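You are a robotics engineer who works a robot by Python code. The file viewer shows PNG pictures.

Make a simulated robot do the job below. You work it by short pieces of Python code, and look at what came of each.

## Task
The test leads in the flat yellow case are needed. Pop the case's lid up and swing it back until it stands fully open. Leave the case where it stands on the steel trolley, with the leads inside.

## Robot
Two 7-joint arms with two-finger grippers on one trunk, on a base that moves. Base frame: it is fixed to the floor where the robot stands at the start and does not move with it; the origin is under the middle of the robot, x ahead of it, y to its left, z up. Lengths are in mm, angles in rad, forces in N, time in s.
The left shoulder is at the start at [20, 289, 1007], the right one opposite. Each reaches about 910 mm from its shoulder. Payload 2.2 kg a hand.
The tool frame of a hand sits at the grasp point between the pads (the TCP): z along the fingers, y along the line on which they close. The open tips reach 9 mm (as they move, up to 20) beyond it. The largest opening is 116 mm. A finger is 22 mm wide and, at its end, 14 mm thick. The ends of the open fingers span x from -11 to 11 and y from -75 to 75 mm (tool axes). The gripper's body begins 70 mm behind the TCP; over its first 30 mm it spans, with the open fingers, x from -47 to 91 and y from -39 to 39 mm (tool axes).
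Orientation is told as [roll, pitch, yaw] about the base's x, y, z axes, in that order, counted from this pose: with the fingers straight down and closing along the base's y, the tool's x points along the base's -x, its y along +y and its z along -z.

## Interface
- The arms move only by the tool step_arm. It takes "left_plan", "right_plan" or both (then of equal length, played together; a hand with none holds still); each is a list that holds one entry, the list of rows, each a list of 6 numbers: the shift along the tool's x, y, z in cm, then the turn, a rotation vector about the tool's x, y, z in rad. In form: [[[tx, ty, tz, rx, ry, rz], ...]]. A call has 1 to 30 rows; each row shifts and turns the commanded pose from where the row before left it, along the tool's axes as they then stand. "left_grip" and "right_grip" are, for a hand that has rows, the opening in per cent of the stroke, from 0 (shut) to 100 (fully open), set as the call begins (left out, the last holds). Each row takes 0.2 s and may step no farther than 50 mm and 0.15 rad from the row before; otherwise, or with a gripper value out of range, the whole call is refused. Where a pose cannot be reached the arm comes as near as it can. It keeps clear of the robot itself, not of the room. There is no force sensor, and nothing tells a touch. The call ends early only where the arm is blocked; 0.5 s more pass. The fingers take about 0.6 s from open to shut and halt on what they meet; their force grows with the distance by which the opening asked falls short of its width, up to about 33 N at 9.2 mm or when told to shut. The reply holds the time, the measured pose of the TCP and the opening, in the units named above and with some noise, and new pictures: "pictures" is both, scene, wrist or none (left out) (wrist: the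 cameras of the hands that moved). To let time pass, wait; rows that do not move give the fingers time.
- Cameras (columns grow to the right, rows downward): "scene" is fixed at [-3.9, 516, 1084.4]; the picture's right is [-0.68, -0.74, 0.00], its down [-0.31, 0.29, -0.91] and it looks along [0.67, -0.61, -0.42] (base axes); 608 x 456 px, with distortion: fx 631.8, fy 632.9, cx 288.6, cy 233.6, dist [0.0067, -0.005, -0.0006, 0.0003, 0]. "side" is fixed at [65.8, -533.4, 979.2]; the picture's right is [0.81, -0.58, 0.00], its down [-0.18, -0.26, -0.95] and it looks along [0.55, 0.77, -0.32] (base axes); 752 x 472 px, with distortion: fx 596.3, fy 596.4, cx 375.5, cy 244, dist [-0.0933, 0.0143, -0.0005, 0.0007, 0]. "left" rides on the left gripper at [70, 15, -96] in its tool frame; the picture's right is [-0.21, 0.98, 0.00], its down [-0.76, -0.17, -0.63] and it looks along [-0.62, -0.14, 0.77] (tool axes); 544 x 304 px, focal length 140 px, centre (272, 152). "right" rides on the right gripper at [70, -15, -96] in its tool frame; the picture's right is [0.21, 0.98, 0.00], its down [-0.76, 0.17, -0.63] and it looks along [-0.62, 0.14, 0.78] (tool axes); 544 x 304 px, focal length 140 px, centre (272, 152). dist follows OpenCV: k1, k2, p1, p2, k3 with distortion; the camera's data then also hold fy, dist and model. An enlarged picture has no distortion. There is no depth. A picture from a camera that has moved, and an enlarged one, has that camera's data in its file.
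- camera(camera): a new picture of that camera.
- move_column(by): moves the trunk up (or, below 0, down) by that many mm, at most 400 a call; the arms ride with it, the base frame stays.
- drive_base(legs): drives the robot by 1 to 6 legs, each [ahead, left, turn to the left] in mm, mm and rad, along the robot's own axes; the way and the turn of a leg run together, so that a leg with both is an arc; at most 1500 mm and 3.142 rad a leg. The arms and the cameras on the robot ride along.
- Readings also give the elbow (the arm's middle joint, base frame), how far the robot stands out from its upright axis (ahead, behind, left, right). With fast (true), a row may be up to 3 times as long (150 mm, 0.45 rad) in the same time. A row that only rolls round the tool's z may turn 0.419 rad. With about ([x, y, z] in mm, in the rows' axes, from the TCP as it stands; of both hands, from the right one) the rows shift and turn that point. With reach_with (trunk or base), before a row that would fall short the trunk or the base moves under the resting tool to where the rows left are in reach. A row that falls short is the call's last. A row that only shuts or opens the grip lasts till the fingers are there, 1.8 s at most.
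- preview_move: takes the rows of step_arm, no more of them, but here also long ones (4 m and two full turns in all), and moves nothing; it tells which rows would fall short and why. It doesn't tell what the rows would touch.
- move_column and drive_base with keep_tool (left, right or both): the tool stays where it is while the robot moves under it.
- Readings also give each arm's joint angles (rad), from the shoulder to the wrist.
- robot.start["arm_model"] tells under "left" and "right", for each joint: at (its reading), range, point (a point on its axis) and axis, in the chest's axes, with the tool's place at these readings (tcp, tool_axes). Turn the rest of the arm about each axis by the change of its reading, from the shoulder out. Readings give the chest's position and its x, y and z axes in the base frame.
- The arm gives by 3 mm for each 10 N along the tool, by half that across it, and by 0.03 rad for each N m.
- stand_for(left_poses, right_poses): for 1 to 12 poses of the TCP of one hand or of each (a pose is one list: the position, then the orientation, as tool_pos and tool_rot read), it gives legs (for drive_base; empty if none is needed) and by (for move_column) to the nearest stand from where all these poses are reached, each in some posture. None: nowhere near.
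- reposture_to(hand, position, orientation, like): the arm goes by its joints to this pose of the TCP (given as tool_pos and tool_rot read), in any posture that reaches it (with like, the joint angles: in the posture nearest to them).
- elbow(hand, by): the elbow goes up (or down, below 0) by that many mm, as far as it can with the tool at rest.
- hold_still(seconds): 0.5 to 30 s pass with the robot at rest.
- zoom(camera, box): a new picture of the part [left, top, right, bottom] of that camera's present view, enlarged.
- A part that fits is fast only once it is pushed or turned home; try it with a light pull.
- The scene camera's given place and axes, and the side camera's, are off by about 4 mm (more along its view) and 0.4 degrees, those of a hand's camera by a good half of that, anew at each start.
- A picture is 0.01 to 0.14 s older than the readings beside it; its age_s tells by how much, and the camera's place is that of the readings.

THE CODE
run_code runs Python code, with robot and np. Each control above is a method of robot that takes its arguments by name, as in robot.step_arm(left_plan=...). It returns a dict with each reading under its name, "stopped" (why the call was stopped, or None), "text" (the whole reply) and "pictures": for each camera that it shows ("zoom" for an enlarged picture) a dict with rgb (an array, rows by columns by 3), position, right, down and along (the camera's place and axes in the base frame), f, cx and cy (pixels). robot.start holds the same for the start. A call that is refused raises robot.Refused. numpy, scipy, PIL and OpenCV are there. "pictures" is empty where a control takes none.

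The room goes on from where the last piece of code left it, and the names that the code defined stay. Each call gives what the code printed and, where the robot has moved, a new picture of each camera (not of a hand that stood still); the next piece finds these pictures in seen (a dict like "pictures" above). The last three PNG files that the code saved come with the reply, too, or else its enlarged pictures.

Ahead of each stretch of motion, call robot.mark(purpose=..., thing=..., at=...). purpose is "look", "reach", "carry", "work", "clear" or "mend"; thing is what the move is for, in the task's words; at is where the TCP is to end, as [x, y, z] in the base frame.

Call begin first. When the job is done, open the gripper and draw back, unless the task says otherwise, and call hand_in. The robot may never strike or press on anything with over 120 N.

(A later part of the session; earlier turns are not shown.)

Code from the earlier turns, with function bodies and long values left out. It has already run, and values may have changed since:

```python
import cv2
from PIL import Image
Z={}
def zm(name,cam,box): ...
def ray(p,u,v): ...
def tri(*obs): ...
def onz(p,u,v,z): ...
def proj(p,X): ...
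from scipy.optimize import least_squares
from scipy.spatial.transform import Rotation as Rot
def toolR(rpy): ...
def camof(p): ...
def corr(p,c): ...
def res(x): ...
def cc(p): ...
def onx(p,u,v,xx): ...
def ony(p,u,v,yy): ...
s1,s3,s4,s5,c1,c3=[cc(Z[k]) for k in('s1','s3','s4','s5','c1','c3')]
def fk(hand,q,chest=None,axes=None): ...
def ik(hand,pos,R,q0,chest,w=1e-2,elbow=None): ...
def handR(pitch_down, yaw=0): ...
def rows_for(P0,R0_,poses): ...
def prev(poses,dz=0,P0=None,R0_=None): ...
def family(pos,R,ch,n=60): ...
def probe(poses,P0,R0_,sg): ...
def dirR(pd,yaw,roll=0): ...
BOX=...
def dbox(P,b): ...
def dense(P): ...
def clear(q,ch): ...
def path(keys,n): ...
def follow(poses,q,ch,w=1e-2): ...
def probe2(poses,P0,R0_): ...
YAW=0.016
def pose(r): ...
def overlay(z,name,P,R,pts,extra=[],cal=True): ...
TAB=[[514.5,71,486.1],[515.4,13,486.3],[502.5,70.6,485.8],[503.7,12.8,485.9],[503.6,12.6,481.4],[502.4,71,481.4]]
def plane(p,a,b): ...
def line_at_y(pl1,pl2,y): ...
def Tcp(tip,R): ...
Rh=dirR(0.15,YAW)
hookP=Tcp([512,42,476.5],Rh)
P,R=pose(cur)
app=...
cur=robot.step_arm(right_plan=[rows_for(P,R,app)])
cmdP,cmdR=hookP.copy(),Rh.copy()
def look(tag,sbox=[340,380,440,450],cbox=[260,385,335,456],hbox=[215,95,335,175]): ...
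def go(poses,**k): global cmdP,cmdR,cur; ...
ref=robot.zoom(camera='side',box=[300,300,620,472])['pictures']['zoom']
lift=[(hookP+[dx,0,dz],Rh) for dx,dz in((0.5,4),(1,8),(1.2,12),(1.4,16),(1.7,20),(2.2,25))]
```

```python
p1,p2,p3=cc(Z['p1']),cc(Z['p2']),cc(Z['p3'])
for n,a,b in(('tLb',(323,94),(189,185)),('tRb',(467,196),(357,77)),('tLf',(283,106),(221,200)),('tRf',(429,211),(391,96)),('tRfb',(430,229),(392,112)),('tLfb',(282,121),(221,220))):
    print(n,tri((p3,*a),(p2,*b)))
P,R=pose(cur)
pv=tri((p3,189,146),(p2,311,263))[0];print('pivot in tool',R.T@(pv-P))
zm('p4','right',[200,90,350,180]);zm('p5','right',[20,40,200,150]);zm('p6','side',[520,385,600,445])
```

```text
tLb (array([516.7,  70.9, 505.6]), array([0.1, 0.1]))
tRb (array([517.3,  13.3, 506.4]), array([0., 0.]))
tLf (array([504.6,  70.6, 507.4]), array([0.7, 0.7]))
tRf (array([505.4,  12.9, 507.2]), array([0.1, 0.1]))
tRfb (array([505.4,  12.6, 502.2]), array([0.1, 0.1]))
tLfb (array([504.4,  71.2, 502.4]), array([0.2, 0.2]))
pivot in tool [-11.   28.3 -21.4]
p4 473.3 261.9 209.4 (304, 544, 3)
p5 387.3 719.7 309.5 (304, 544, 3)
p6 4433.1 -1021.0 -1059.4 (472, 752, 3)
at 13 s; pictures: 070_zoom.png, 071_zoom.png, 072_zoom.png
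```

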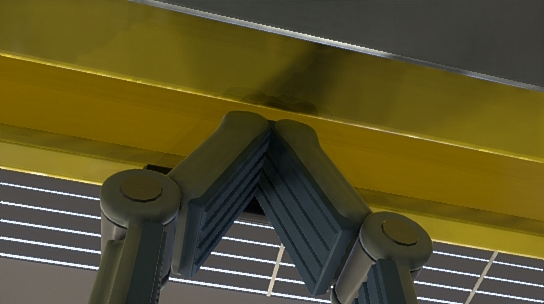

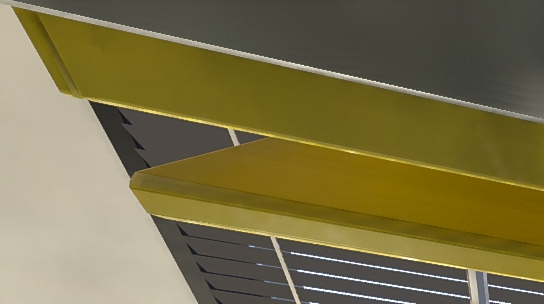

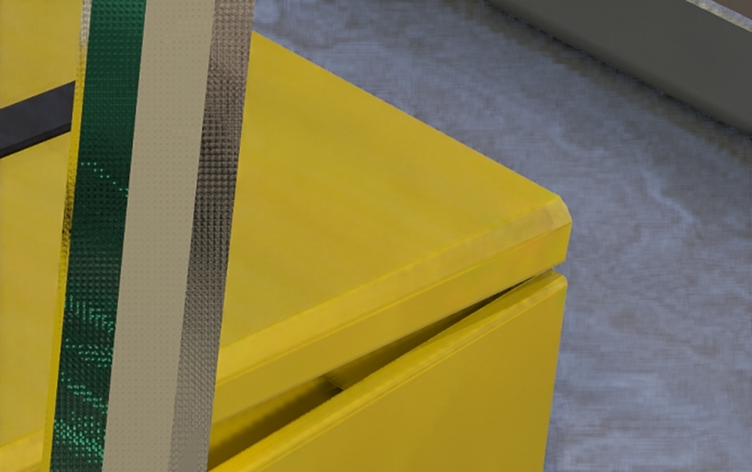

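```python
HX,HZ=714.5,480.
BOX['case']=([514,-136,420],[718,222,481]);BOX['mid']=([462,-232,415],[875,315,450]);BOX['postFR']=([466,-232,0],[492,-206,893])
def rad(a): return np.interp(a,[6,12,20,30,45,60,75,90,120],[201.3,199.5,195,189,182,177,173,170,165])
def pit(a): return np.interp(a,[0,45,90,130],[.15,.15,.08,.08])
def arcpose(a,r=None):
    Rr=dirR(pit(a),YAW);t=np.radians(a);r=rad(a) if r is None else r
    return Tcp([HX-r*np.cos(t),42,HZ+r*np.sin(t)],Rr),Rr
angs=[9,13,17,22,27,32,37,42,47,52,57,62,67,72,77,82,86,90,95,100,105,110,115]
ps=[arcpose(a) for a in angs]
CHn=np.array(cur['chest position'])
qs=follow(ps,np.array(cur['right_joint angles']),CHn)
for a,(Pp,_),q in zip(angs,ps,qs): print(a,Pp,q.round(2).tolist(),fk('right',q,CHn)[2][3],{k:v for k,v in clear(q,CHn).items() if k!='postFL'})
print(robot.preview_move(right_plan=[rows_for(cmdP,cmdR,ps)])['text'])
```

```text
9 [497.6  41.7 503.1] [0.88, 0.08, 1.37, 1.6, -0.55, 1.61, -1.37] [ 296.2 -288.5  618.2] {'top': (278, 218), 'mid': (38, 129), 'case': (7, 164), 'postFR': (203, 96)}
13 [501.7  41.7 516.5] [0.89, 0.09, 1.39, 1.62, -0.54, 1.61, -1.39] [ 300.8 -290.4  623.7] {'top': (264, 212), 'mid': (40, 132), 'case': (20, 164), 'postFR': (203, 91)}
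17 [507.5  41.7 529.2] [0.91, 0.09, 1.4, 1.64, -0.52, 1.62, -1.41] [ 305.6 -291.9  629.5] {'top': (250, 204), 'mid': (37, 134), 'case': (33, 163), 'postFR': (202, 86)}
22 [515.9  41.7 544.3] [0.94, 0.1, 1.42, 1.66, -0.5, 1.61, -1.44] [ 311.3 -293.5  636.9] {'top': (234, 195), 'mid': (30, 136), 'case': (48, 162), 'postFR': (202, 79)}
27 [525.6  41.7 558.4] [0.96, 0.1, 1.44, 1.66, -0.47, 1.6, -1.46] [ 316.7 -294.6  644.4] {'top': (219, 185), 'mid': (28, 138), 'case': (62, 161), 'postFR': (201, 72)}
32 [536.1  41.7 571.4] [0.98, 0.1, 1.46, 1.66, -0.45, 1.59, -1.47] [ 321.9 -295.4  651.8] {'top': (204, 176), 'mid': (34, 141), 'case': (61, 159), 'postFR': (201, 64)}
37 [547.2  41.7 583.5] [1.01, 0.11, 1.48, 1.66, -0.42, 1.58, -1.49] [ 326.7 -295.8  659.1] {'top': (191, 166), 'mid': (45, 143), 'case': (52, 157), 'postFR': (201, 57)}
42 [559.3  41.7 594.5] [1.03, 0.11, 1.5, 1.65, -0.4, 1.56, -1.5] [ 331.1 -295.9  666.1] {'top': (178, 156), 'mid': (56, 146), 'case': (45, 155), 'postFR': (201, 50)}
47 [571.9  41.7 604.3] [1.05, 0.11, 1.52, 1.63, -0.38, 1.53, -1.51] [ 335.2 -295.5  672.9] {'top': (165, 147), 'mid': (65, 147), 'case': (42, 153), 'postFR': (200, 43)}
52 [585.   41.7 613.1] [1.07, 0.1, 1.53, 1.61, -0.37, 1.51, -1.51] [ 338.8 -294.6  679.2] {'top': (155, 139), 'mid': (73, 148), 'case': (44, 149), 'postFR': (199, 37)}
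57 [598.8  41.7 620.7] [1.08, 0.1, 1.54, 1.58, -0.36, 1.48, -1.52] [ 342.  -293.2  685.1] {'top': (146, 131), 'mid': (80, 149), 'case': (49, 146), 'postFR': (197, 30)}
62 [612.9  41.7 627.1] [1.1, 0.09, 1.55, 1.54, -0.35, 1.44, -1.51] [ 344.9 -291.2  690.5] {'top': (140, 123), 'mid': (86, 150), 'case': (55, 142), 'postFR': (195, 24)}
67 [627.4  41.7 632.3] [1.11, 0.09, 1.56, 1.5, -0.35, 1.41, -1.51] [ 347.4 -288.6  695.6] {'top': (134, 117), 'mid': (91, 150), 'case': (60, 138), 'postFR': (195, 18)}
72 [642.2  41.7 636.2] [1.13, 0.08, 1.57, 1.45, -0.34, 1.37, -1.51] [ 349.6 -285.3  700.1] {'top': (130, 111), 'mid': (94, 150), 'case': (63, 134), 'postFR': (194, 12)}
77 [657.2  41.7 639. ] [1.14, 0.07, 1.57, 1.4, -0.34, 1.33, -1.5] [ 351.4 -281.2  704.1] {'top': (128, 105), 'mid': (96, 150), 'case': (65, 129), 'postFR': (194, 7)}
82 [672.2  41.7 640.6] [1.15, 0.05, 1.58, 1.35, -0.34, 1.29, -1.49] [ 352.9 -276.2  707.6] {'top': (126, 101), 'mid': (97, 149), 'case': (66, 125), 'postFR': (194, 3)}
86 [684.2  41.7 640.9] [1.16, 0.04, 1.58, 1.3, -0.35, 1.25, -1.48] [ 353.7 -271.5  710.1] {'top': (126, 98), 'mid': (97, 148), 'case': (66, 121), 'postFR': (194, 0)}
90 [696.2  41.7 640.4] [1.16, 0.02, 1.58, 1.24, -0.35, 1.22, -1.46] [ 354.3 -266.1  712.1] {'top': (127, 96), 'mid': (96, 147), 'case': (65, 117), 'postFR': (193, -1)}
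95 [710.9  41.7 639. ] [1.17, 0.0, 1.58, 1.17, -0.35, 1.17, -1.45] [ 354.9 -258.6  714.8] {'top': (129, 92), 'mid': (94, 145), 'case': (63, 114), 'postFR': (193, -3)}
100 [725.4  41.7 636.2] [1.17, -0.02, 1.58, 1.1, -0.35, 1.12, -1.43] [ 354.9 -249.8  717. ] {'top': (131, 90), 'mid': (92, 142), 'case': (61, 111), 'postFR': (193, -3)}
105 [739.5  41.7 632.2] [1.18, -0.05, 1.58, 1.01, -0.36, 1.07, -1.41] [ 354.3 -239.6  718.7] {'top': (135, 89), 'mid': (88, 138), 'case': (57, 107), 'postFR': (193, -1)}
110 [753.2  41.7 627. ] [1.18, -0.08, 1.58, 0.92, -0.37, 1.01, -1.39] [ 352.9 -227.5  720.1] {'top': (141, 88), 'mid': (82, 133), 'case': (51, 102), 'postFR': (193, 1)}
115 [766.3  41.7 620.7] [1.18, -0.12, 1.58, 0.81, -0.38, 0.95, -1.35] [ 350.4 -213.1  721.3] {'top': (147, 88), 'mid': (76, 127), 'case': (45, 96), 'postFR': (194, 7)}
every row is in reach
at 13 s; pictures: scene, side
```

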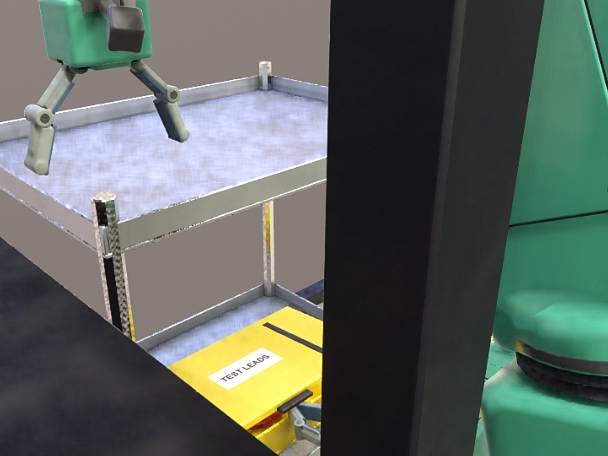

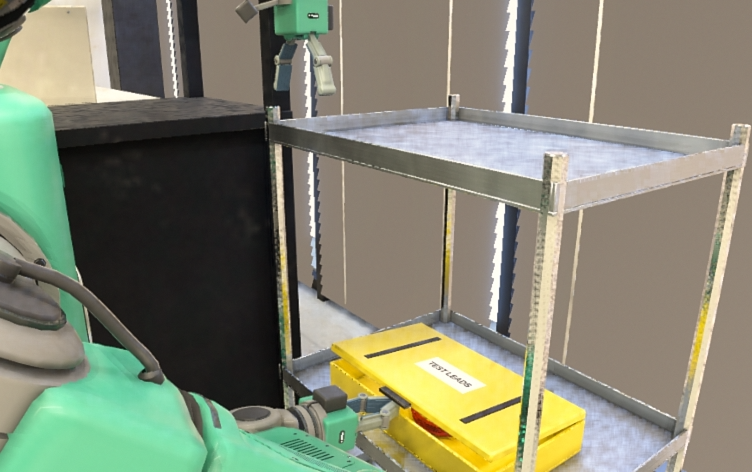

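```python
def arcpose2(a,yaw,y,r,pd):
    Rr=dirR(pd,yaw);t=np.radians(a)
    return Tcp([HX-0.016*(y-42)-r*np.cos(t),y,HZ+r*np.sin(t)],Rr),Rr
qn=np.array(cur['right_joint angles'])
for yawE,yE,rE,pdE in((YAW,42,168,.08),(-.2,42,168,.08),(-.3,42,168,.08),(-.2,70,168,.08),(-.2,42,140,.0),(-.3,42,140,.0),(-.3,60,140,.0)):
    ps=[arcpose2(a,np.interp(a,[25,85],[YAW,yawE]),np.interp(a,[25,85],[42,yE]),np.interp(a,[6,12,20,90],[201.3,199.5,195,rE]),np.interp(a,[45,90],[.15,pdE])) for a in angs]
    qs=follow(ps,qn,CHn)
    print(yawE,yE,rE,pdE,[clear(q,CHn)['postFR'][1] for q in qs[8:]],qs[-1].round(2).tolist(),robot.preview_move(right_plan=[rows_for(cmdP,cmdR,ps)])['text'][:70])
for a in(90,110):
    Pp,Rr=arcpose(a)
    for j3 in(1.0,1.3,1.6,1.9,2.2):
        def f(q):
            p,Rt,_=fk('right',q,CHn);return list(p-Pp)+list(200*Rot.from_matrix(Rt@Rr.T).as_rotvec())+[100*(q[2]-j3)]
        q=least_squares(f,qn).x;print(a,q.round(2).tolist(),fk('right',q,CHn)[2][3],fk('right',q,CHn)[2][4],clear(q,CHn))
```

```text
0.016 42 168 0.08 [44, 37, 30, 24, 18, 12, 7, 3, 0, -1, -2, -3, -1, 1, 7] [1.18, -0.12, 1.58, 0.81, -0.38, 0.95, -1.36] every row is in reach
-0.2 42 168 0.08 [49, 45, 40, 36, 33, 31, 30, 31, 33, 33, 35, 39, 45, 56, 75] [1.18, -0.35, 1.61, 0.45, -0.38, 1.03, -1.33] every row is in reach
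-0.3 42 168 0.08 [52, 48, 45, 42, 41, 41, 43, 47, 51, 54, 58, 66, 78, 93, 90] [1.2, -0.4, 1.57, 0.38, -0.31, 1.08, -1.32] right hand would fall short: row 22, 23 (row 22: the arm would meet th
-0.2 70 168 0.08 [52, 49, 46, 43, 43, 43, 45, 50, 55, 57, 62, 69, 81, 95, 92] [1.19, -0.4, 1.57, 0.4, -0.34, 1.0, -1.32] right hand would fall short: row 22, 23 (row 22: the arm would meet th
-0.2 42 140 0.0 [48, 44, 40, 37, 35, 35, 36, 39, 43, 45, 48, 53, 60, 73, 92] [1.12, -0.4, 1.56, 0.34, -0.52, 1.02, -1.18] right hand would fall short: row 23 (row 23: the arm would meet the ro
-0.3 42 140 0.0 [51, 48, 45, 44, 44, 46, 50, 57, 64, 69, 75, 85, 100, 97, 94] [1.12, -0.4, 1.57, 0.37, -0.47, 1.1, -1.22] right hand would fall short: row 21, 22, 23 (row 21: the arm would mee
-0.3 60 140 0.0 [53, 51, 50, 50, 52, 55, 62, 73, 83, 91, 100, 105, 103, 100, 97] [1.13, -0.4, 1.57, 0.4, -0.46, 1.1, -1.24] right hand would fall short: row 20, 21, 22, 23 (row 20: the arm would
90 [1.54, -0.08, 1.0, 1.24, 0.08, 1.28, -1.02] [ 379.3 -231.5  827.4] [ 435.2 -149.2  775.9] {'top': (127, 1), 'mid': (96, 147), 'case': (65, 117), 'postFR': (193, -2), 'postFL': (198, 188)}
90 [1.35, 0.0, 1.3, 1.24, -0.15, 1.27, -1.26] [ 372.7 -258.3  768. ] [ 430.1 -170.   729.9] {'top': (127, 45), 'mid': (96, 147), 'case': (65, 117), 'postFR': (193, -10), 'postFL': (198, 188)}
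90 [1.15, 0.02, 1.6, 1.24, -0.36, 1.21, -1.48] [ 352.7 -266.   708.5] [ 414.5 -175.9  683.7] {'top': (127, 99), 'mid': (96, 147), 'case': (65, 117), 'postFR': (193, 0), 'postFL': (198, 188)}
90 [0.95, -0.01, 1.9, 1.24, -0.57, 1.12, -1.69] [ 321.7 -254.6  654.2] [ 390.5 -167.1  641.6] {'top': (127, 120), 'mid': (96, 140), 'case': (65, 117), 'postFR': (193, 24), 'postFL': (198, 188)}
90 [0.77, -0.11, 2.2, 1.24, -0.77, 0.98, -1.89] [ 282.  -224.   610.9] [ 359.7 -143.4  608.1] {'top': (127, 120), 'mid': (96, 124), 'case': (65, 113), 'postFR': (193, 63), 'postFL': (198, 188)}
110 [1.46, -0.16, 1.0, 0.92, 0.05, 1.06, -1.03] [ 370.4 -204.2  799.1] [ 445.8 -134.6  754.2] {'top': (141, 18), 'mid': (82, 133), 'case': (51, 102), 'postFR': (193, 6), 'postFL': (200, 196)}
110 [1.32, -0.1, 1.3, 0.92, -0.17, 1.05, -1.22] [ 365.3 -222.2  759. ] [ 441.6 -149.5  720.9] {'top': (141, 52), 'mid': (82, 133), 'case': (51, 102), 'postFR': (193, -1), 'postFL': (200, 196)}
110 [1.17, -0.08, 1.6, 0.92, -0.38, 1.01, -1.4] [ 351.9 -227.4  717.8] [ 430.5 -153.8  686.8] {'top': (141, 90), 'mid': (82, 133), 'case': (51, 102), 'postFR': (193, 2), 'postFL': (200, 196)}
110 [1.03, -0.11, 1.9, 0.92, -0.59, 0.93, -1.57] [ 331.7 -219.7  679.8] [ 413.7 -147.4  655.3] {'top': (141, 126), 'mid': (82, 133), 'case': (51, 102), 'postFR': (193, 18), 'postFL': (200, 196)}
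110 [0.89, -0.18, 2.2, 0.92, -0.81, 0.83, -1.73] [ 306.7 -199.3  649.2] [ 393.  -130.5  629.9] {'top': (141, 134), 'mid': (82, 125), 'case': (51, 99), 'postFR': (193, 45), 'postFL': (200, 196)}
at 13 s; pictures: scene, side
```

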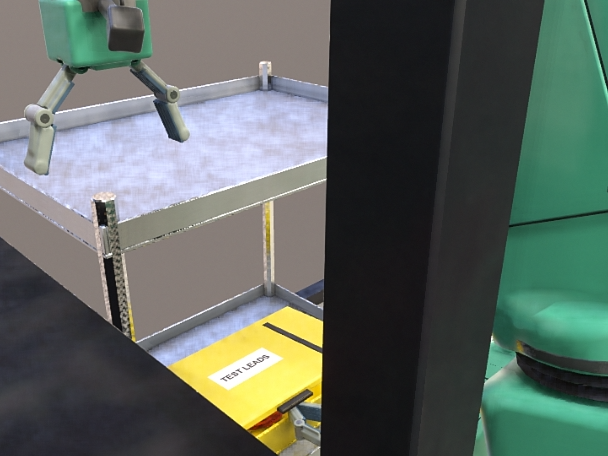

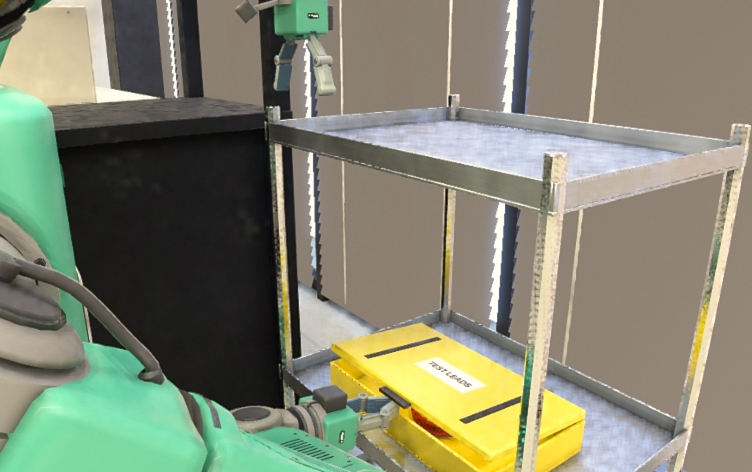

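```python
def ap(a): return arcpose2(a,np.interp(a,[25,80],[YAW,-.22]),42,np.interp(a,[6,12,20,90,120],[201.3,199.5,195,166,163]),np.interp(a,[45,90],[.15,.08]))
ps=[ap(a) for a in(8.5,12,16,21,26,32,38,44,50,56,62)]
robot.mark(purpose='work',thing="the yellow case's lid: swing it back",at=[float(a) for a in ps[-1][0]])
go(ps)
CHn=np.array(cur['chest position']);print(clear(np.array(cur['right_joint angles']),CHn))
zm('q1','side',[300,230,620,472]);zm('q2','scene',[130,240,340,456])
```

```text
stopped None t 15.5 cmd [612.6  44.7 628.1] is [611.3, 45.6, 627.7] [-0.009, -1.446, -0.129] elbow [342.6, -259.7, 684.2] q [1.082, -0.002, 1.581, 1.454, -0.365, 1.597, -1.522] w 0.0
{'top': (135, 127), 'mid': (91, 155), 'case': (60, 147), 'postFR': (220, 39), 'postFL': (168, 159)}
q1 1128.9 210.3 26.7 (472, 752, 3)
q2 1331.8 416.9 -13.6 (454, 608, 3)
at 16 s; pictures: scene, right, side, 084_zoom.png, 085_zoom.png
```

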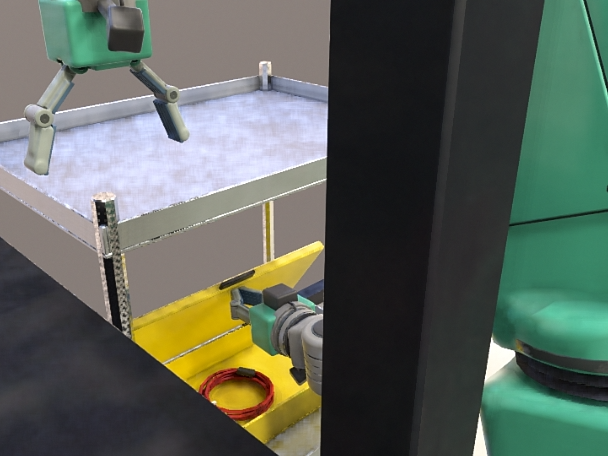

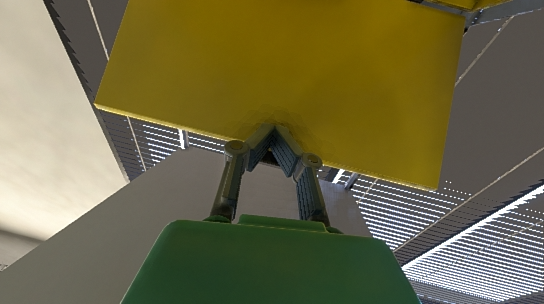

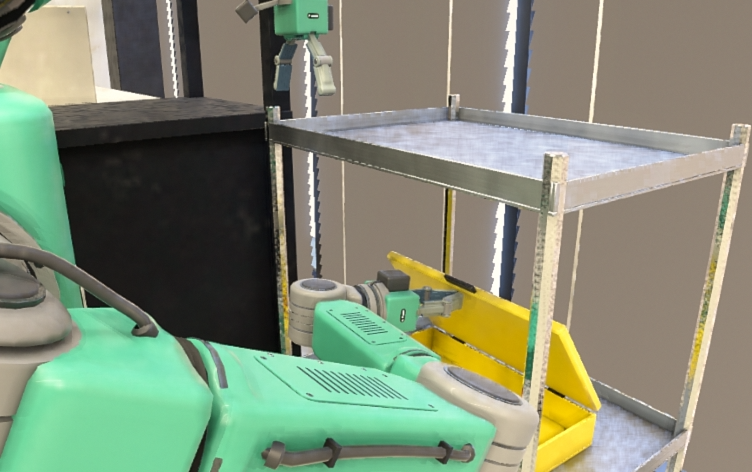

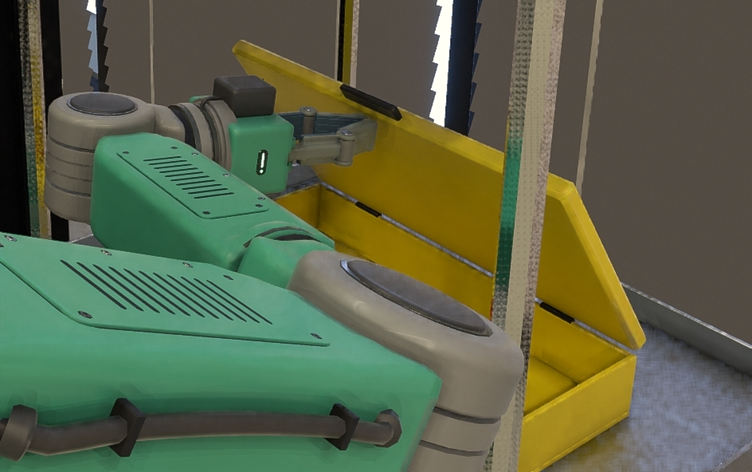

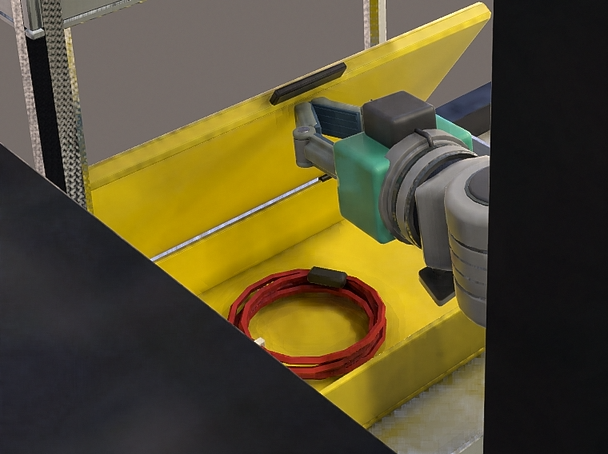

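```python
q1,q2=cc(Z['q1']),cc(Z['q2'])
print('BR seam before',onz(s1,664,316,478),'bottom',onz(s1,656,388,423))
print('BR seam now',onz(q1,636,357,478),'bottom',onz(q1,631,414,423))
print('BL inner now',onz(q1,321,183,479))
print('lid FR corner',tri((q1,575,186),(q2,487,5)))
zm('q3','side',[405,255,505,325]);zm('q4','scene',[205,258,285,328]);zm('q5','side',[520,360,620,472])
```

```text
BR seam before [ 714.5 -135.4  478. ] bottom [ 718.5 -133.8  423. ]
BR seam now [ 740. -136.  478.] bottom [ 747.2 -134.   423. ]
BL inner now [738.8 219.5 479. ]
lid FR corner (array([ 640.2, -136.3,  646.6]), array([1.6, 1.6]))
q3 3988.7 -158.5 -73.6 (472, 752, 3)
q4 4107.5 587.5 -158.3 (454, 608, 3)
q5 2383.8 -418.5 -467.9 (472, 752, 3)
at 16 s; pictures: 087_zoom.png, 088_zoom.png, 089_zoom.png
```

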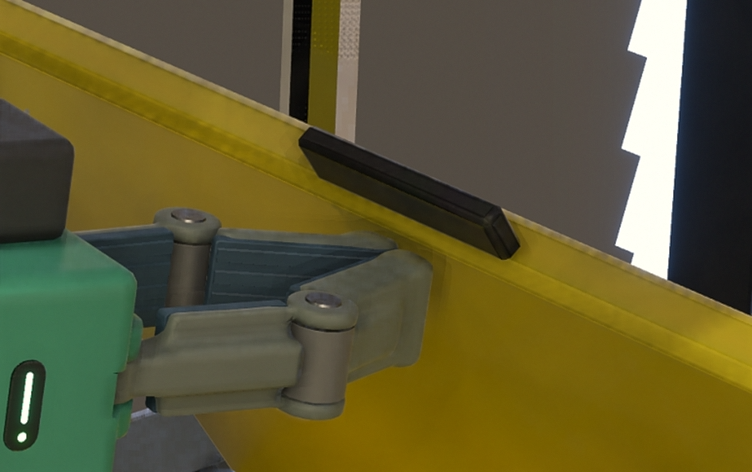

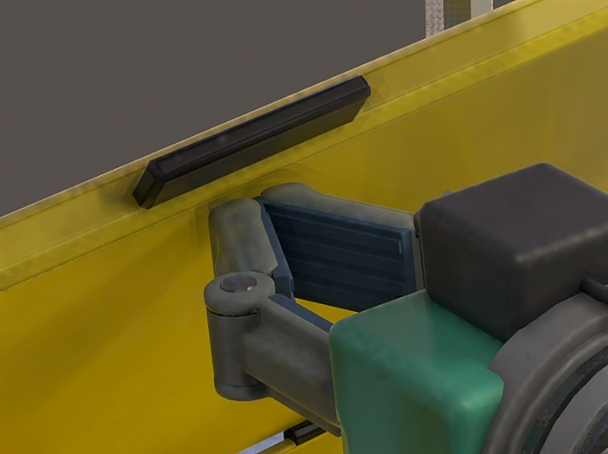

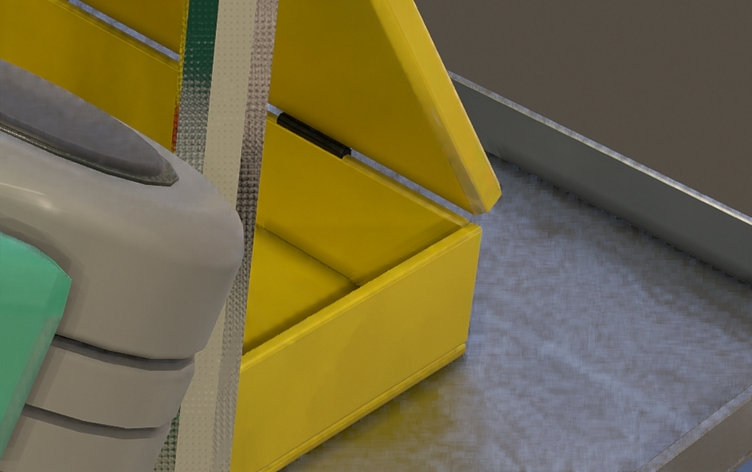

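```python
q3,q4,q5=cc(Z['q3']),cc(Z['q4']),cc(Z['q5'])
print('tab under L root',tri((q3,321,178),(q4,146,209)),'under R root',tri((q3,507,260),(q4,370,95)))
print('tab under L front',tri((q3,299,143),(q4,158,182)),'under R front',tri((q3,486,224),(q4,368,84)))
print('before: BR seam',ony(s3,637,253,-134),'bottom',ony(s3,622,378,-134))
print('now: BR seam',ony(q5,481,226,-134),'bottom',ony(q5,466,351,-134))
print('before side bottom edge',ony(s3,622,378,-134),ony(s3,484,470,-134))
print('now side bottom edge',ony(q5,466,351,-134),ony(q5,282,470,-134))
print('hinge R',onz(q5,278,118,481),onz(q5,350,151,481))
print('hinge L',onz(q1,356,204,481),onz(q1,381,215,481))
print('lid right edge underside',ony(q5,478,212,-134),ony(q5,372,0,-134))
P,R=pose(cur);print('tip',P+R@np.array([-11,0,17.5]))
```

```text
tab under L root (array([631. ,  72.5, 643.2]), array([0.1, 0.1])) under R root (array([628.7,  10.9, 647.2]), array([1.8, 1.8]))
tab under L front (array([624.8,  73.3, 652.8]), array([0., 0.])) under R front (array([625.1,  14.6, 653.9]), array([0.7, 0.7]))
before: BR seam [ 716.5 -134.   477.6] bottom [ 717.3 -134.   425.1]
now: BR seam [ 743.4 -134.   476.9] bottom [ 744.8 -134.   423.6]
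before side bottom edge [ 717.3 -134.   425.1] [ 642.3 -134.   422. ]
now side bottom edge [ 744.8 -134.   423.6] [ 642.9 -134.   421.1]
hinge R [735.8 -50.6 481. ] [739.5 -80.6 481. ]
hinge L [733.8 163.5 481. ] [737.6 133.6 481. ]
lid right edge underside [ 740.3 -134.   484. ] [ 663. -134.  594.]
tip [629.9  43.  636.4]
at 16 s; pictures: none, as the robot has not moved
```

```python
HX,HZ=740.5,481.
def tipof(P,R): return P+R@np.array([-11,0,17.5])
tc=tipof(cmdP,cmdR);r0=np.hypot(HX-tc[0],tc[2]-HZ);a0=np.degrees(np.arctan2(tc[2]-HZ,HX-tc[0]));print(tc,r0,a0)
yaw0=np.interp(62,[25,80],[YAW,-.22]);pd0=np.interp(62,[45,90],[.15,.08])
def ap(a): return arcpose2(a,np.interp(a,[a0,80],[yaw0,-.2]),42,np.interp(a,[a0,75,120],[r0,r0+3,r0+3]),np.interp(a,[a0,90],[pd0,.08]))
allp=[ap(a) for a in np.arange(58,116,4)]
qs=follow(allp,np.array(cur['right_joint angles']),CHn)
print([(clear(q,CHn)['postFR'][1],clear(q,CHn)['top']) for q in qs]);print(robot.preview_move(right_plan=[rows_for(cmdP,cmdR,allp)])['text'])
ps=[ap(a) for a in(57,59.5,62,64.5)]
robot.mark(purpose='work',thing="the yellow case's lid: swing it back",at=[float(a) for a in ps[-1][0]])
go(ps)
zm('r5','side',[520,360,620,472]);zm('r3','side',[410,245,510,315])
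```

```text
[631.1  42.  636.8] 190.37016780907865 54.931518931994916
[(36, (132, 122)), (33, (124, 114)), (30, (118, 106)), (28, (112, 100)), (27, (107, 94)), (27, (103, 89)), (27, (102, 84)), (28, (102, 80)), (30, (103, 77)), (34, (103, 73)), (40, (105, 70)), (49, (107, 67)), (64, (110, 64)), (82, (113, 59)), (79, (115, 59))]
right hand would fall short: row 15 (row 15: joint 2 at its end (1 is at the shoulder); short by 14.0 mm and 0.0 rad; no clear posture reaches the last pose from here; it does with the base 100.0 mm ahead and 0.0 to the left; with reach_with the robot looks for a place from which the rows are in reach)
stopped None t 16.7 cmd [639.6  45.1 645.1] is [638.8, 46.4, 645.9] [-0.009, -1.454, -0.149] elbow [351.0, -247.8, 702.1] q [1.126, -0.026, 1.602, 1.372, -0.333, 1.553, -1.525] w 0.0
r5 2383.8 -418.5 -467.9 (472, 752, 3)
r3 3988.7 -191.7 -6.6 (472, 752, 3)
at 17 s; pictures: scene, right, side, 092_zoom.png, 093_zoom.png
```

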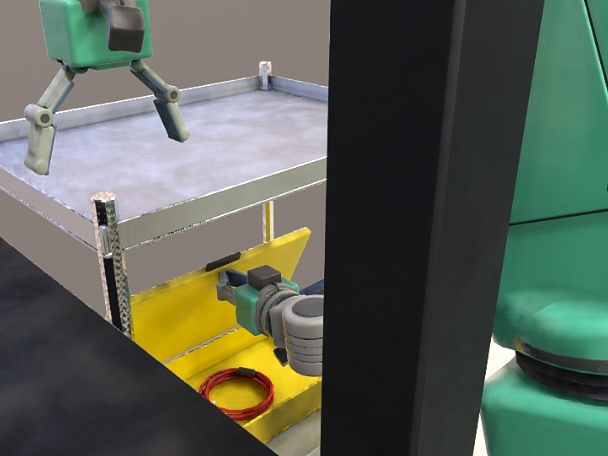

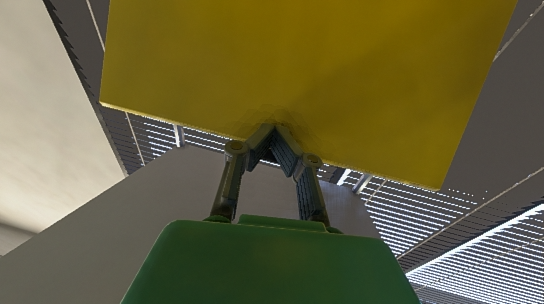

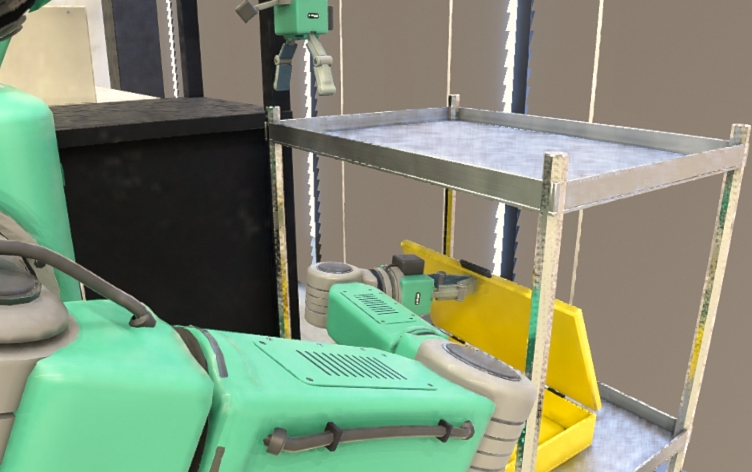

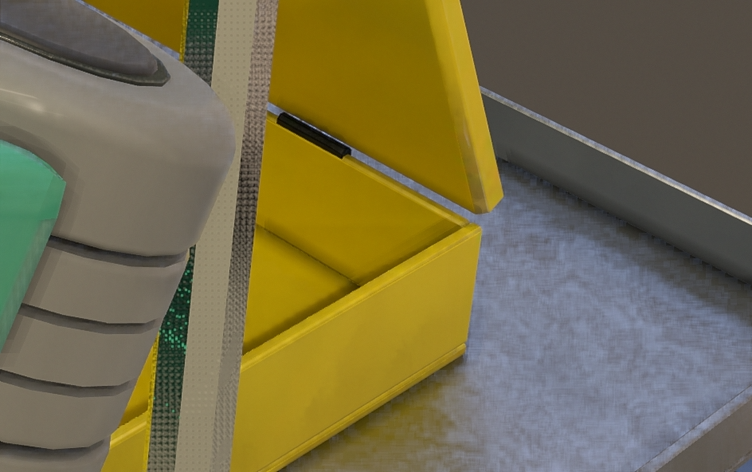

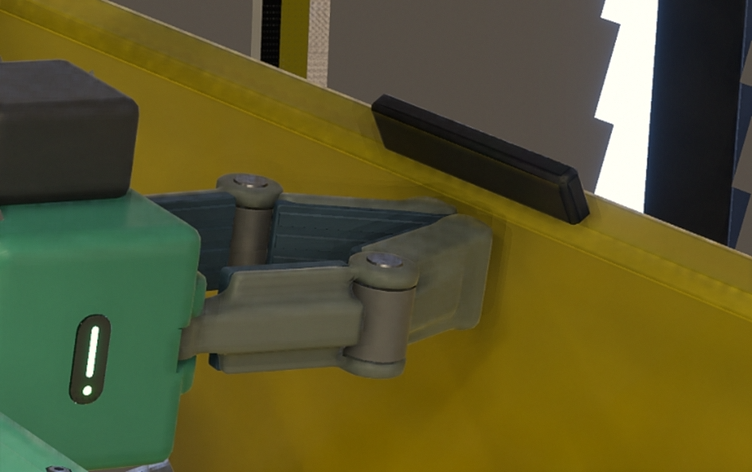

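```python
ps=[ap(a) for a in(67.5,71,74.5,78,81,84,86.5,89,91,93)]
robot.mark(purpose='work',thing="the yellow case's lid: swing it back",at=[float(a) for a in ps[-1][0]])
go(ps)
CHn=np.array(cur['chest position']);print(clear(np.array(cur['right_joint angles']),CHn))
zm('t5','side',[520,360,620,472]);zm('t1','side',[400,210,700,472]);zm('t2','scene',[110,190,340,440])
```

```text
stopped None t 19.1 cmd [732.7  45.6 664.5] is [732.9, 48.4, 664.9] [-0.003, -1.488, -0.192] elbow [352.0, -199.1, 732.5] q [1.208, -0.166, 1.648, 0.935, -0.318, 1.299, -1.484] w 0.0
{'top': (99, 72), 'mid': (125, 175), 'case': (94, 144), 'postFR': (245, 31), 'postFL': (141, 143)}
t5 2383.8 -418.5 -467.9 (472, 752, 3)
t1 1031.3 62.2 60.1 (472, 752, 3)
t2 1150.2 419.7 79.2 (454, 608, 3)
at 19 s; pictures: scene, right, side, 096_zoom.png, 097_zoom.png, 098_zoom.png
```

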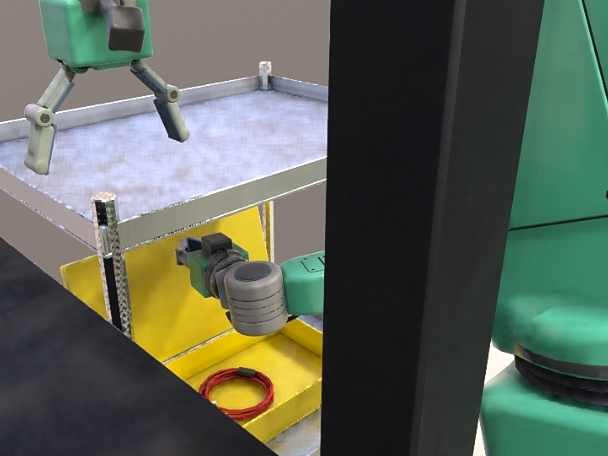

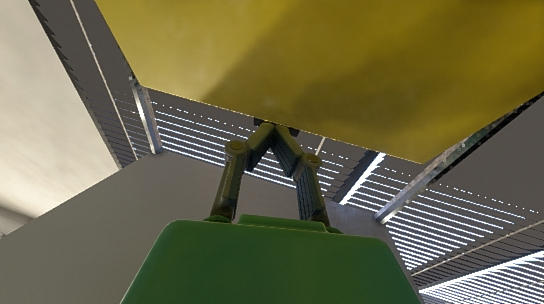

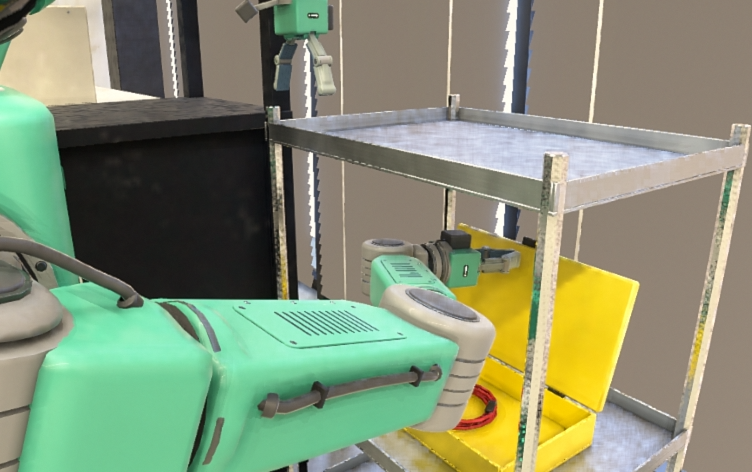

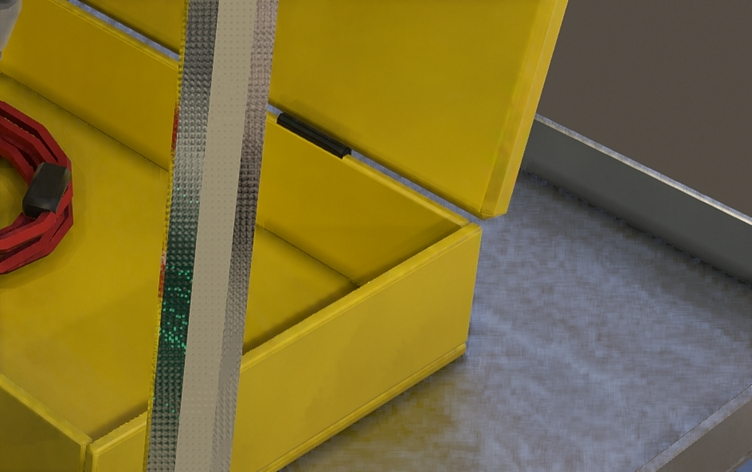

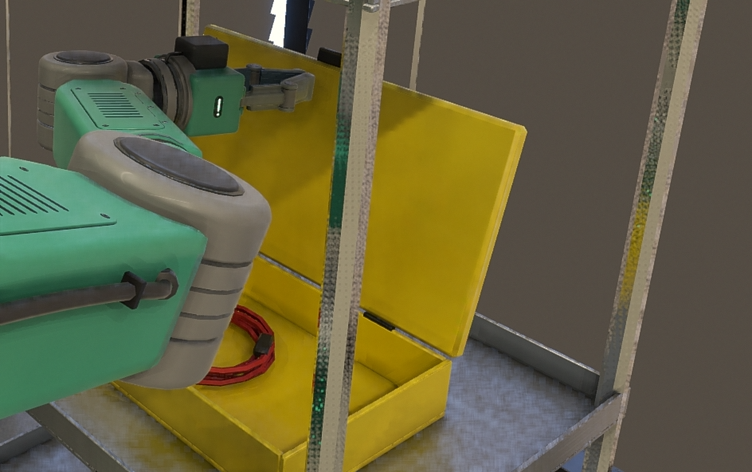

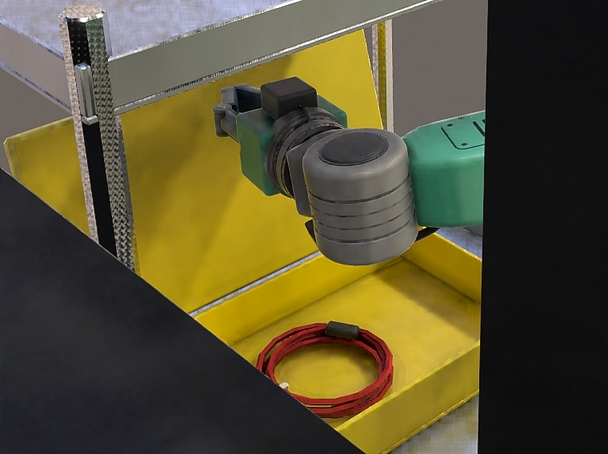

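```python
t1,t5=cc(Z['t1']),cc(Z['t5'])
a=ony(t1,455,353,-134);b=ony(t1,518,131,-134);print(a,b,np.degrees(np.arctan2(b[2]-a[2],a[0]-b[0])))
print('seam',ony(t5,481,226,-134),'FR corner',ony(t5,88,447,-137))
zm('u1','side',[590,260,680,330])
import time;time.sleep(2.0)
zm('u2','side',[590,260,680,330])
print(np.abs(Z['u1']['rgb'].astype(float)-Z['u2']['rgb']).mean())
for k in('u1','u2'):
    im=Z[k]['rgb'].astype(int);m=(im[...,0]-im[...,2]>70);ys,xs=np.nonzero(m[:,:520]);print(k,xs.max(),m.sum())
```

```text
[ 747.3 -134.   482.4] [ 793.2 -134.   667.6] 103.89292517307702
seam [ 743.4 -134.   476.9] FR corner [ 539.5 -137.   482.1]
u1 3897.1 -1354.3 -106.1 (472, 752, 3)
u2 3897.1 -1354.3 -106.1 (472, 752, 3)
0.8051993178266619
u1 401 142476
u2 401 142456
at 19 s; pictures: 100_zoom.png, 101_zoom.png
```

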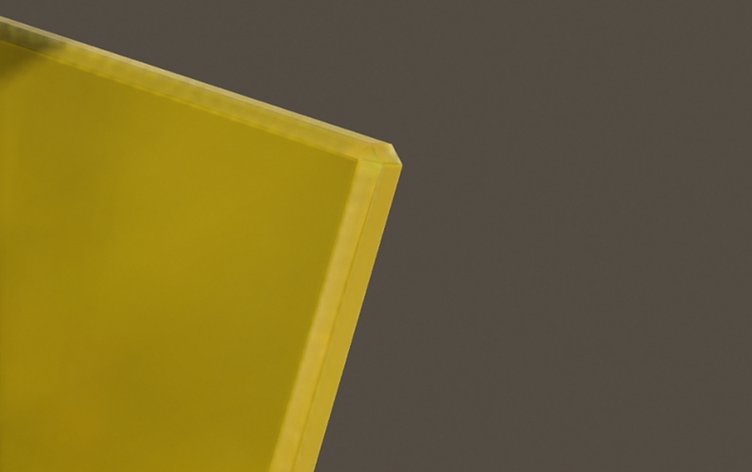

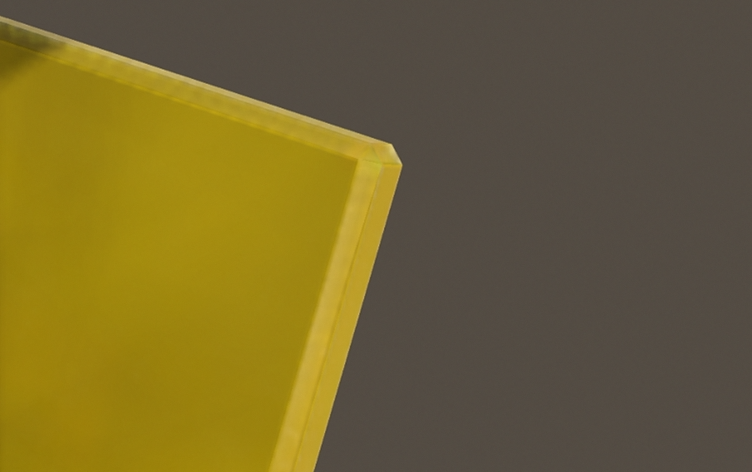

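```python
t2=cc(Z['t2'])
print('coil tie',tri((t1,265,345),(t2,343,329)))
print('coil edge',onz(t2,393,372,440),onz(t2,340,417,440),onz(t2,258,365,440))
print('front wall top inner/outer',onz(t2,347,418,481),onz(t2,480,338,481),onz(t1,283,452,481),onz(t1,140,385,481))
BOX['case']=([540,-136,420],[745,222,481]);BOX['lid']=([742,-136,480],[812,222,700])
pp=0.95;Rp=dirR(pp,YAW)
edge=np.array([545.5,42,481.])
touch=edge-Rp@np.array([11,0,3.]);print('touch',touch,'tip low',touch+Rp@np.array([11,0,17.5]))
keys=[(cmdP,cmdR),([660,45,625],dirR(.3,-.2)),([595,43,560],dirR(.7,-.1)),(touch+[14,0,22],dirR(.92,0)),(touch+[9,0,0],Rp)]
ps=path(keys,14)
pull=[(touch+[d,0,0],Rp) for d in(3,-3,-9,-15,-20,-24,-27)]
qs=follow(ps+pull,np.array(cur['right_joint angles']),CHn)
for (Pp,_),q in zip(ps+pull,qs): print(Pp,q.round(2).tolist(),fk('right',q,CHn)[2][3],{k:v for k,v in clear(q,CHn).items() if k not in('postFL','lid')})
rows=rows_for(cmdP,cmdR,ps+pull);print(max(np.linalg.norm(r[:3]) for r in rows),max(np.linalg.norm(r[3:]) for r in rows))
print(robot.preview_move(right_plan=[rows])['text'])
```

```text
coil tie (array([671.3,   2.2, 445.6]), array([0., 0.]))
coil edge [601.3   3.7 440. ] [588.4  72.7 440. ] [688.2  83.8 440. ]
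front wall top inner/outer [546.5  97.6 481. ] [546.3 -46.3 481. ] [ 544.7 -133.9  481. ] [511.7 -14.7 481. ]
touch [552.7  42.1 489.8] tip low [553.9  42.1 469.2]
[710.7  45.5 653.5] [1.18, -0.13, 1.66, 1.04, -0.28, 1.36, -1.52] [ 351.1 -209.1  721.7] {'top': (99, 82), 'mid': (114, 172), 'case': (83, 144), 'postFR': (240, 28)}
[689.6  45.3 642.5] [1.16, -0.1, 1.67, 1.13, -0.24, 1.42, -1.55] [ 350.  -219.5  713.5] {'top': (96, 87), 'mid': (108, 174), 'case': (77, 149), 'postFR': (236, 27)}
[670.2  45.1 631.4] [1.13, -0.08, 1.69, 1.21, -0.2, 1.47, -1.58] [ 348.2 -227.4  705.9] {'top': (93, 91), 'mid': (103, 175), 'case': (72, 155), 'postFR': (233, 28)}
[653.4  44.9 620.4] [1.11, -0.06, 1.7, 1.28, -0.15, 1.51, -1.6] [ 346.  -233.7  698.9] {'top': (90, 91), 'mid': (98, 176), 'case': (67, 160), 'postFR': (230, 30)}
[639.3  44.6 609.3] [1.09, -0.05, 1.71, 1.32, -0.11, 1.54, -1.62] [ 343.8 -239.3  692.6] {'top': (89, 89), 'mid': (93, 177), 'case': (62, 165), 'postFR': (227, 32)}
[627.6  44.3 598.3] [1.08, -0.03, 1.73, 1.36, -0.06, 1.55, -1.64] [ 341.6 -244.4  686.9] {'top': (87, 89), 'mid': (89, 177), 'case': (58, 169), 'postFR': (224, 33)}
[617.4  43.9 587.3] [1.06, -0.02, 1.75, 1.4, -0.01, 1.56, -1.66] [ 339.6 -249.5  681.9] {'top': (85, 88), 'mid': (85, 175), 'case': (59, 172), 'postFR': (220, 33)}
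[608.3  43.6 576.4] [1.04, -0.01, 1.76, 1.42, 0.04, 1.55, -1.69] [ 337.6 -254.5  677.3] {'top': (83, 87), 'mid': (82, 173), 'case': (63, 174), 'postFR': (215, 33)}
[599.7  43.2 565.7] [1.03, 0.01, 1.78, 1.44, 0.1, 1.55, -1.72] [ 335.8 -259.4  673.2] {'top': (81, 86), 'mid': (79, 171), 'case': (62, 175), 'postFR': (211, 32)}
[590.9  42.8 555.1] [1.02, 0.02, 1.8, 1.46, 0.17, 1.55, -1.76] [ 334.  -264.3  669.5] {'top': (79, 85), 'mid': (77, 169), 'case': (51, 176), 'postFR': (207, 31)}
[581.9  42.5 543.8] [1.0, 0.03, 1.82, 1.47, 0.23, 1.54, -1.8] [ 332.  -268.7  665.7] {'top': (79, 85), 'mid': (71, 166), 'case': (40, 175), 'postFR': (203, 30)}
[573.7  42.2 530.1] [0.99, 0.04, 1.83, 1.47, 0.29, 1.53, -1.84] [ 329.4 -272.1  661.1] {'top': (84, 90), 'mid': (57, 162), 'case': (26, 170), 'postFR': (200, 30)}
[566.8  42.1 512.3] [0.97, 0.05, 1.83, 1.46, 0.32, 1.5, -1.86] [ 325.5 -274.2  655. ] {'top': (96, 101), 'mid': (39, 156), 'case': (8, 159), 'postFR': (198, 31)}
[561.7  42.1 489.8] [0.94, 0.05, 1.82, 1.44, 0.33, 1.47, -1.88] [ 320.3 -274.8  647.2] {'top': (115, 120), 'mid': (16, 145), 'case': (0, 143), 'postFR': (196, 34)}
[555.7  42.1 489.8] [0.94, 0.05, 1.81, 1.46, 0.32, 1.48, -1.87] [ 319.1 -276.6  645.3] {'top': (115, 120), 'mid': (16, 145), 'case': (0, 146), 'postFR': (196, 37)}
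[549.7  42.1 489.8] [0.93, 0.06, 1.81, 1.48, 0.32, 1.49, -1.86] [ 317.9 -278.2  643.5] {'top': (116, 121), 'mid': (16, 146), 'case': (0, 149), 'postFR': (196, 39)}
[543.7  42.1 489.8] [0.93, 0.06, 1.81, 1.5, 0.32, 1.51, -1.85] [ 316.6 -279.7  641.7] {'top': (117, 122), 'mid': (16, 146), 'case': (0, 152), 'postFR': (196, 42)}
[537.7  42.1 489.8] [0.92, 0.07, 1.8, 1.52, 0.31, 1.52, -1.84] [ 315.4 -281.1  639.9] {'top': (118, 123), 'mid': (16, 147), 'case': (0, 156), 'postFR': (196, 44)}
[532.7  42.1 489.8] [0.92, 0.07, 1.8, 1.54, 0.31, 1.53, -1.83] [ 314.3 -282.3  638.4] {'top': (119, 125), 'mid': (16, 147), 'case': (0, 159), 'postFR': (197, 46)}
[528.7  42.1 489.8] [0.91, 0.07, 1.8, 1.55, 0.3, 1.54, -1.83] [ 313.5 -283.1  637.2] {'top': (120, 126), 'mid': (16, 147), 'case': (0, 161), 'postFR': (197, 48)}
[525.7  42.1 489.8] [0.91, 0.07, 1.79, 1.56, 0.3, 1.55, -1.82] [ 312.8 -283.8  636.4] {'top': (121, 126), 'mid': (16, 147), 'case': (0, 163), 'postFR': (197, 49)}
2.45910500020714 0.07925082732414389
every row is in reach
at 19 s; pictures: scene, side
```

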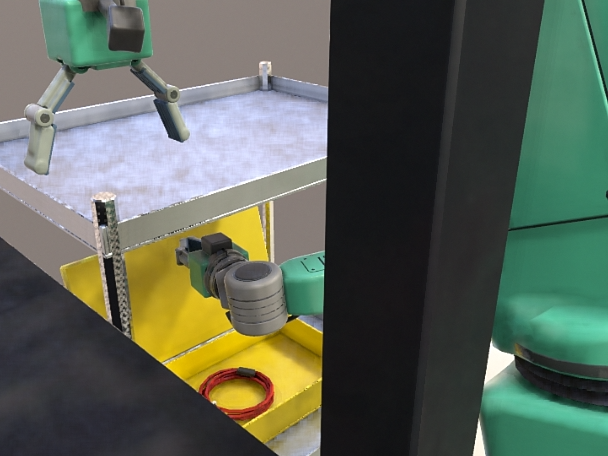

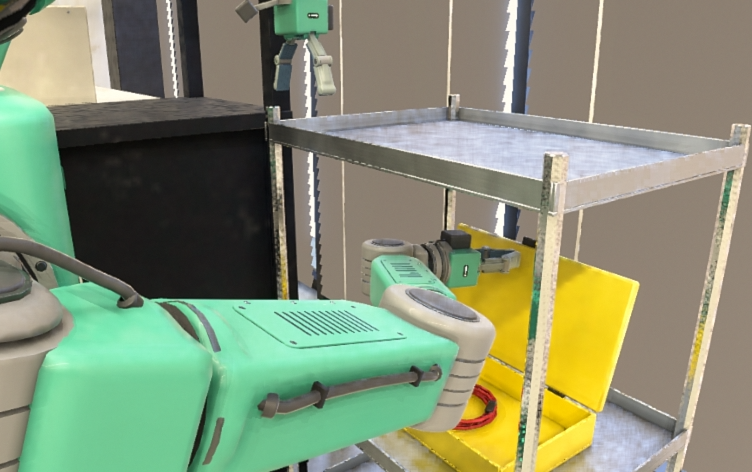

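```python
robot.mark(purpose='mend',thing="the yellow case: draw it back to where it stood",at=[float(a) for a in pull[-1][0]])
go(ps)
zm('v1','scene',[215,370,325,456]);zm('v2','right',[170,60,380,190])
```

```text
stopped None t 22.3 cmd [561.7  42.1 489.8] is [560.3, 42.6, 488.9] [-0.004, -0.627, 0.021] elbow [319.3, -275.9, 648.4] q [0.942, 0.047, 1.813, 1.445, 0.318, 1.475, -1.871] w 0.0
v1 3345.7 402.5 -721.1 (454, 608, 3)
v2 327.7 265.0 215.1 (304, 544, 3)
at 22 s; pictures: scene, right, side, 105_zoom.png, 106_zoom.png
```

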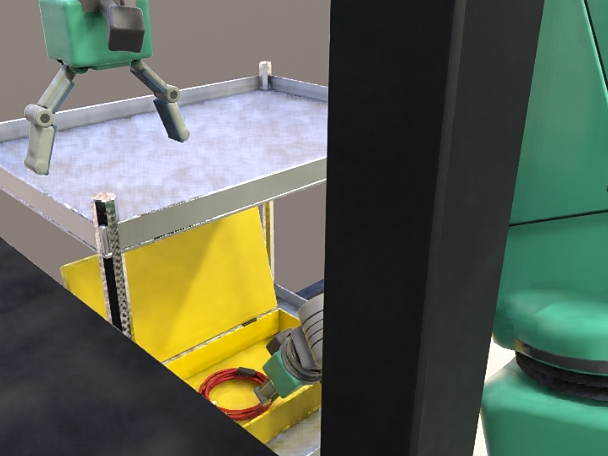

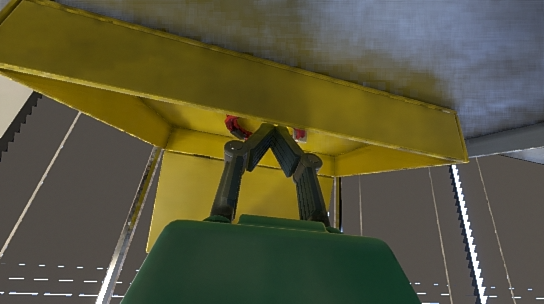

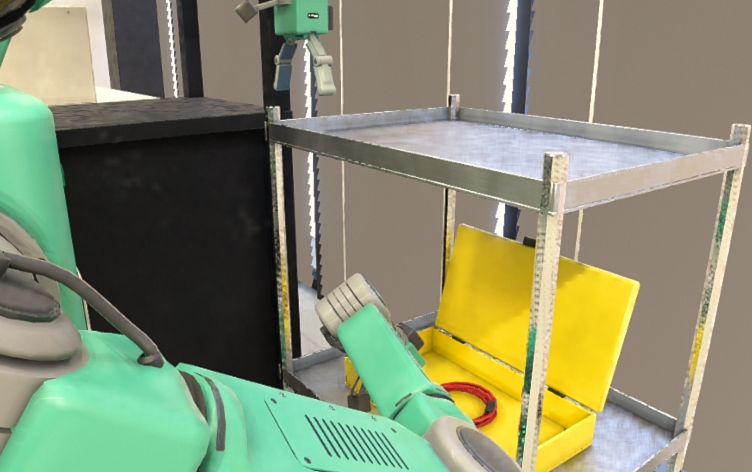

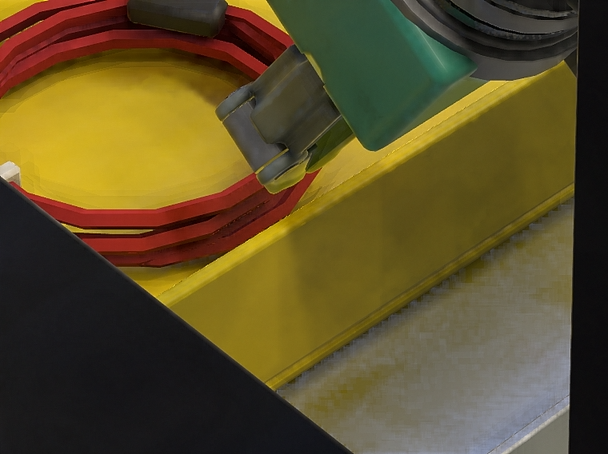

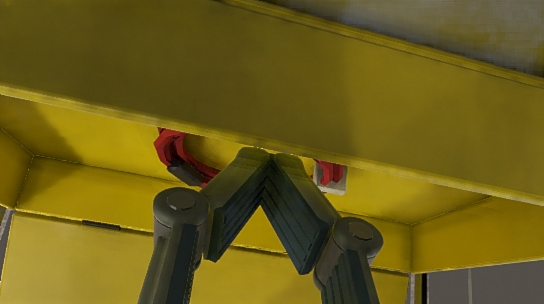

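```python
pull=[(touch+[d,0,0],Rp) for d in(4,0,-4,-8.5,-13,-17,-20.5,-23.5,-25.5)]
go(pull)
zm('w5','side',[520,360,620,472]);zm('w1','side',[400,210,700,472])
w5=cc(Z['w5'])
im=Z['w5']['rgb'].copy()
for X in([716.5,-134,477.6],[717.3,-134,425.1]):
    u=proj(w5,X);cv2.circle(im,(int(u[0]),int(u[1])),3,(255,0,0),-1)
Image.fromarray(im).save('o1.png');Image.fromarray(Z['w1']['rgb']).save('o2.png')
```

```text
stopped None t 24.4 cmd [527.2  42.1 489.8] is [528.7, 42.4, 493.8] [0.0, -0.634, 0.013] elbow [316.0, -284.5, 637.8] q [0.915, 0.072, 1.792, 1.566, 0.29, 1.55, -1.817] w 0.0
w5 2383.8 -418.5 -467.9 (472, 752, 3)
w1 1031.3 62.2 60.1 (472, 752, 3)
at 24 s; pictures: scene, right, side, o1.png, o2.png
```

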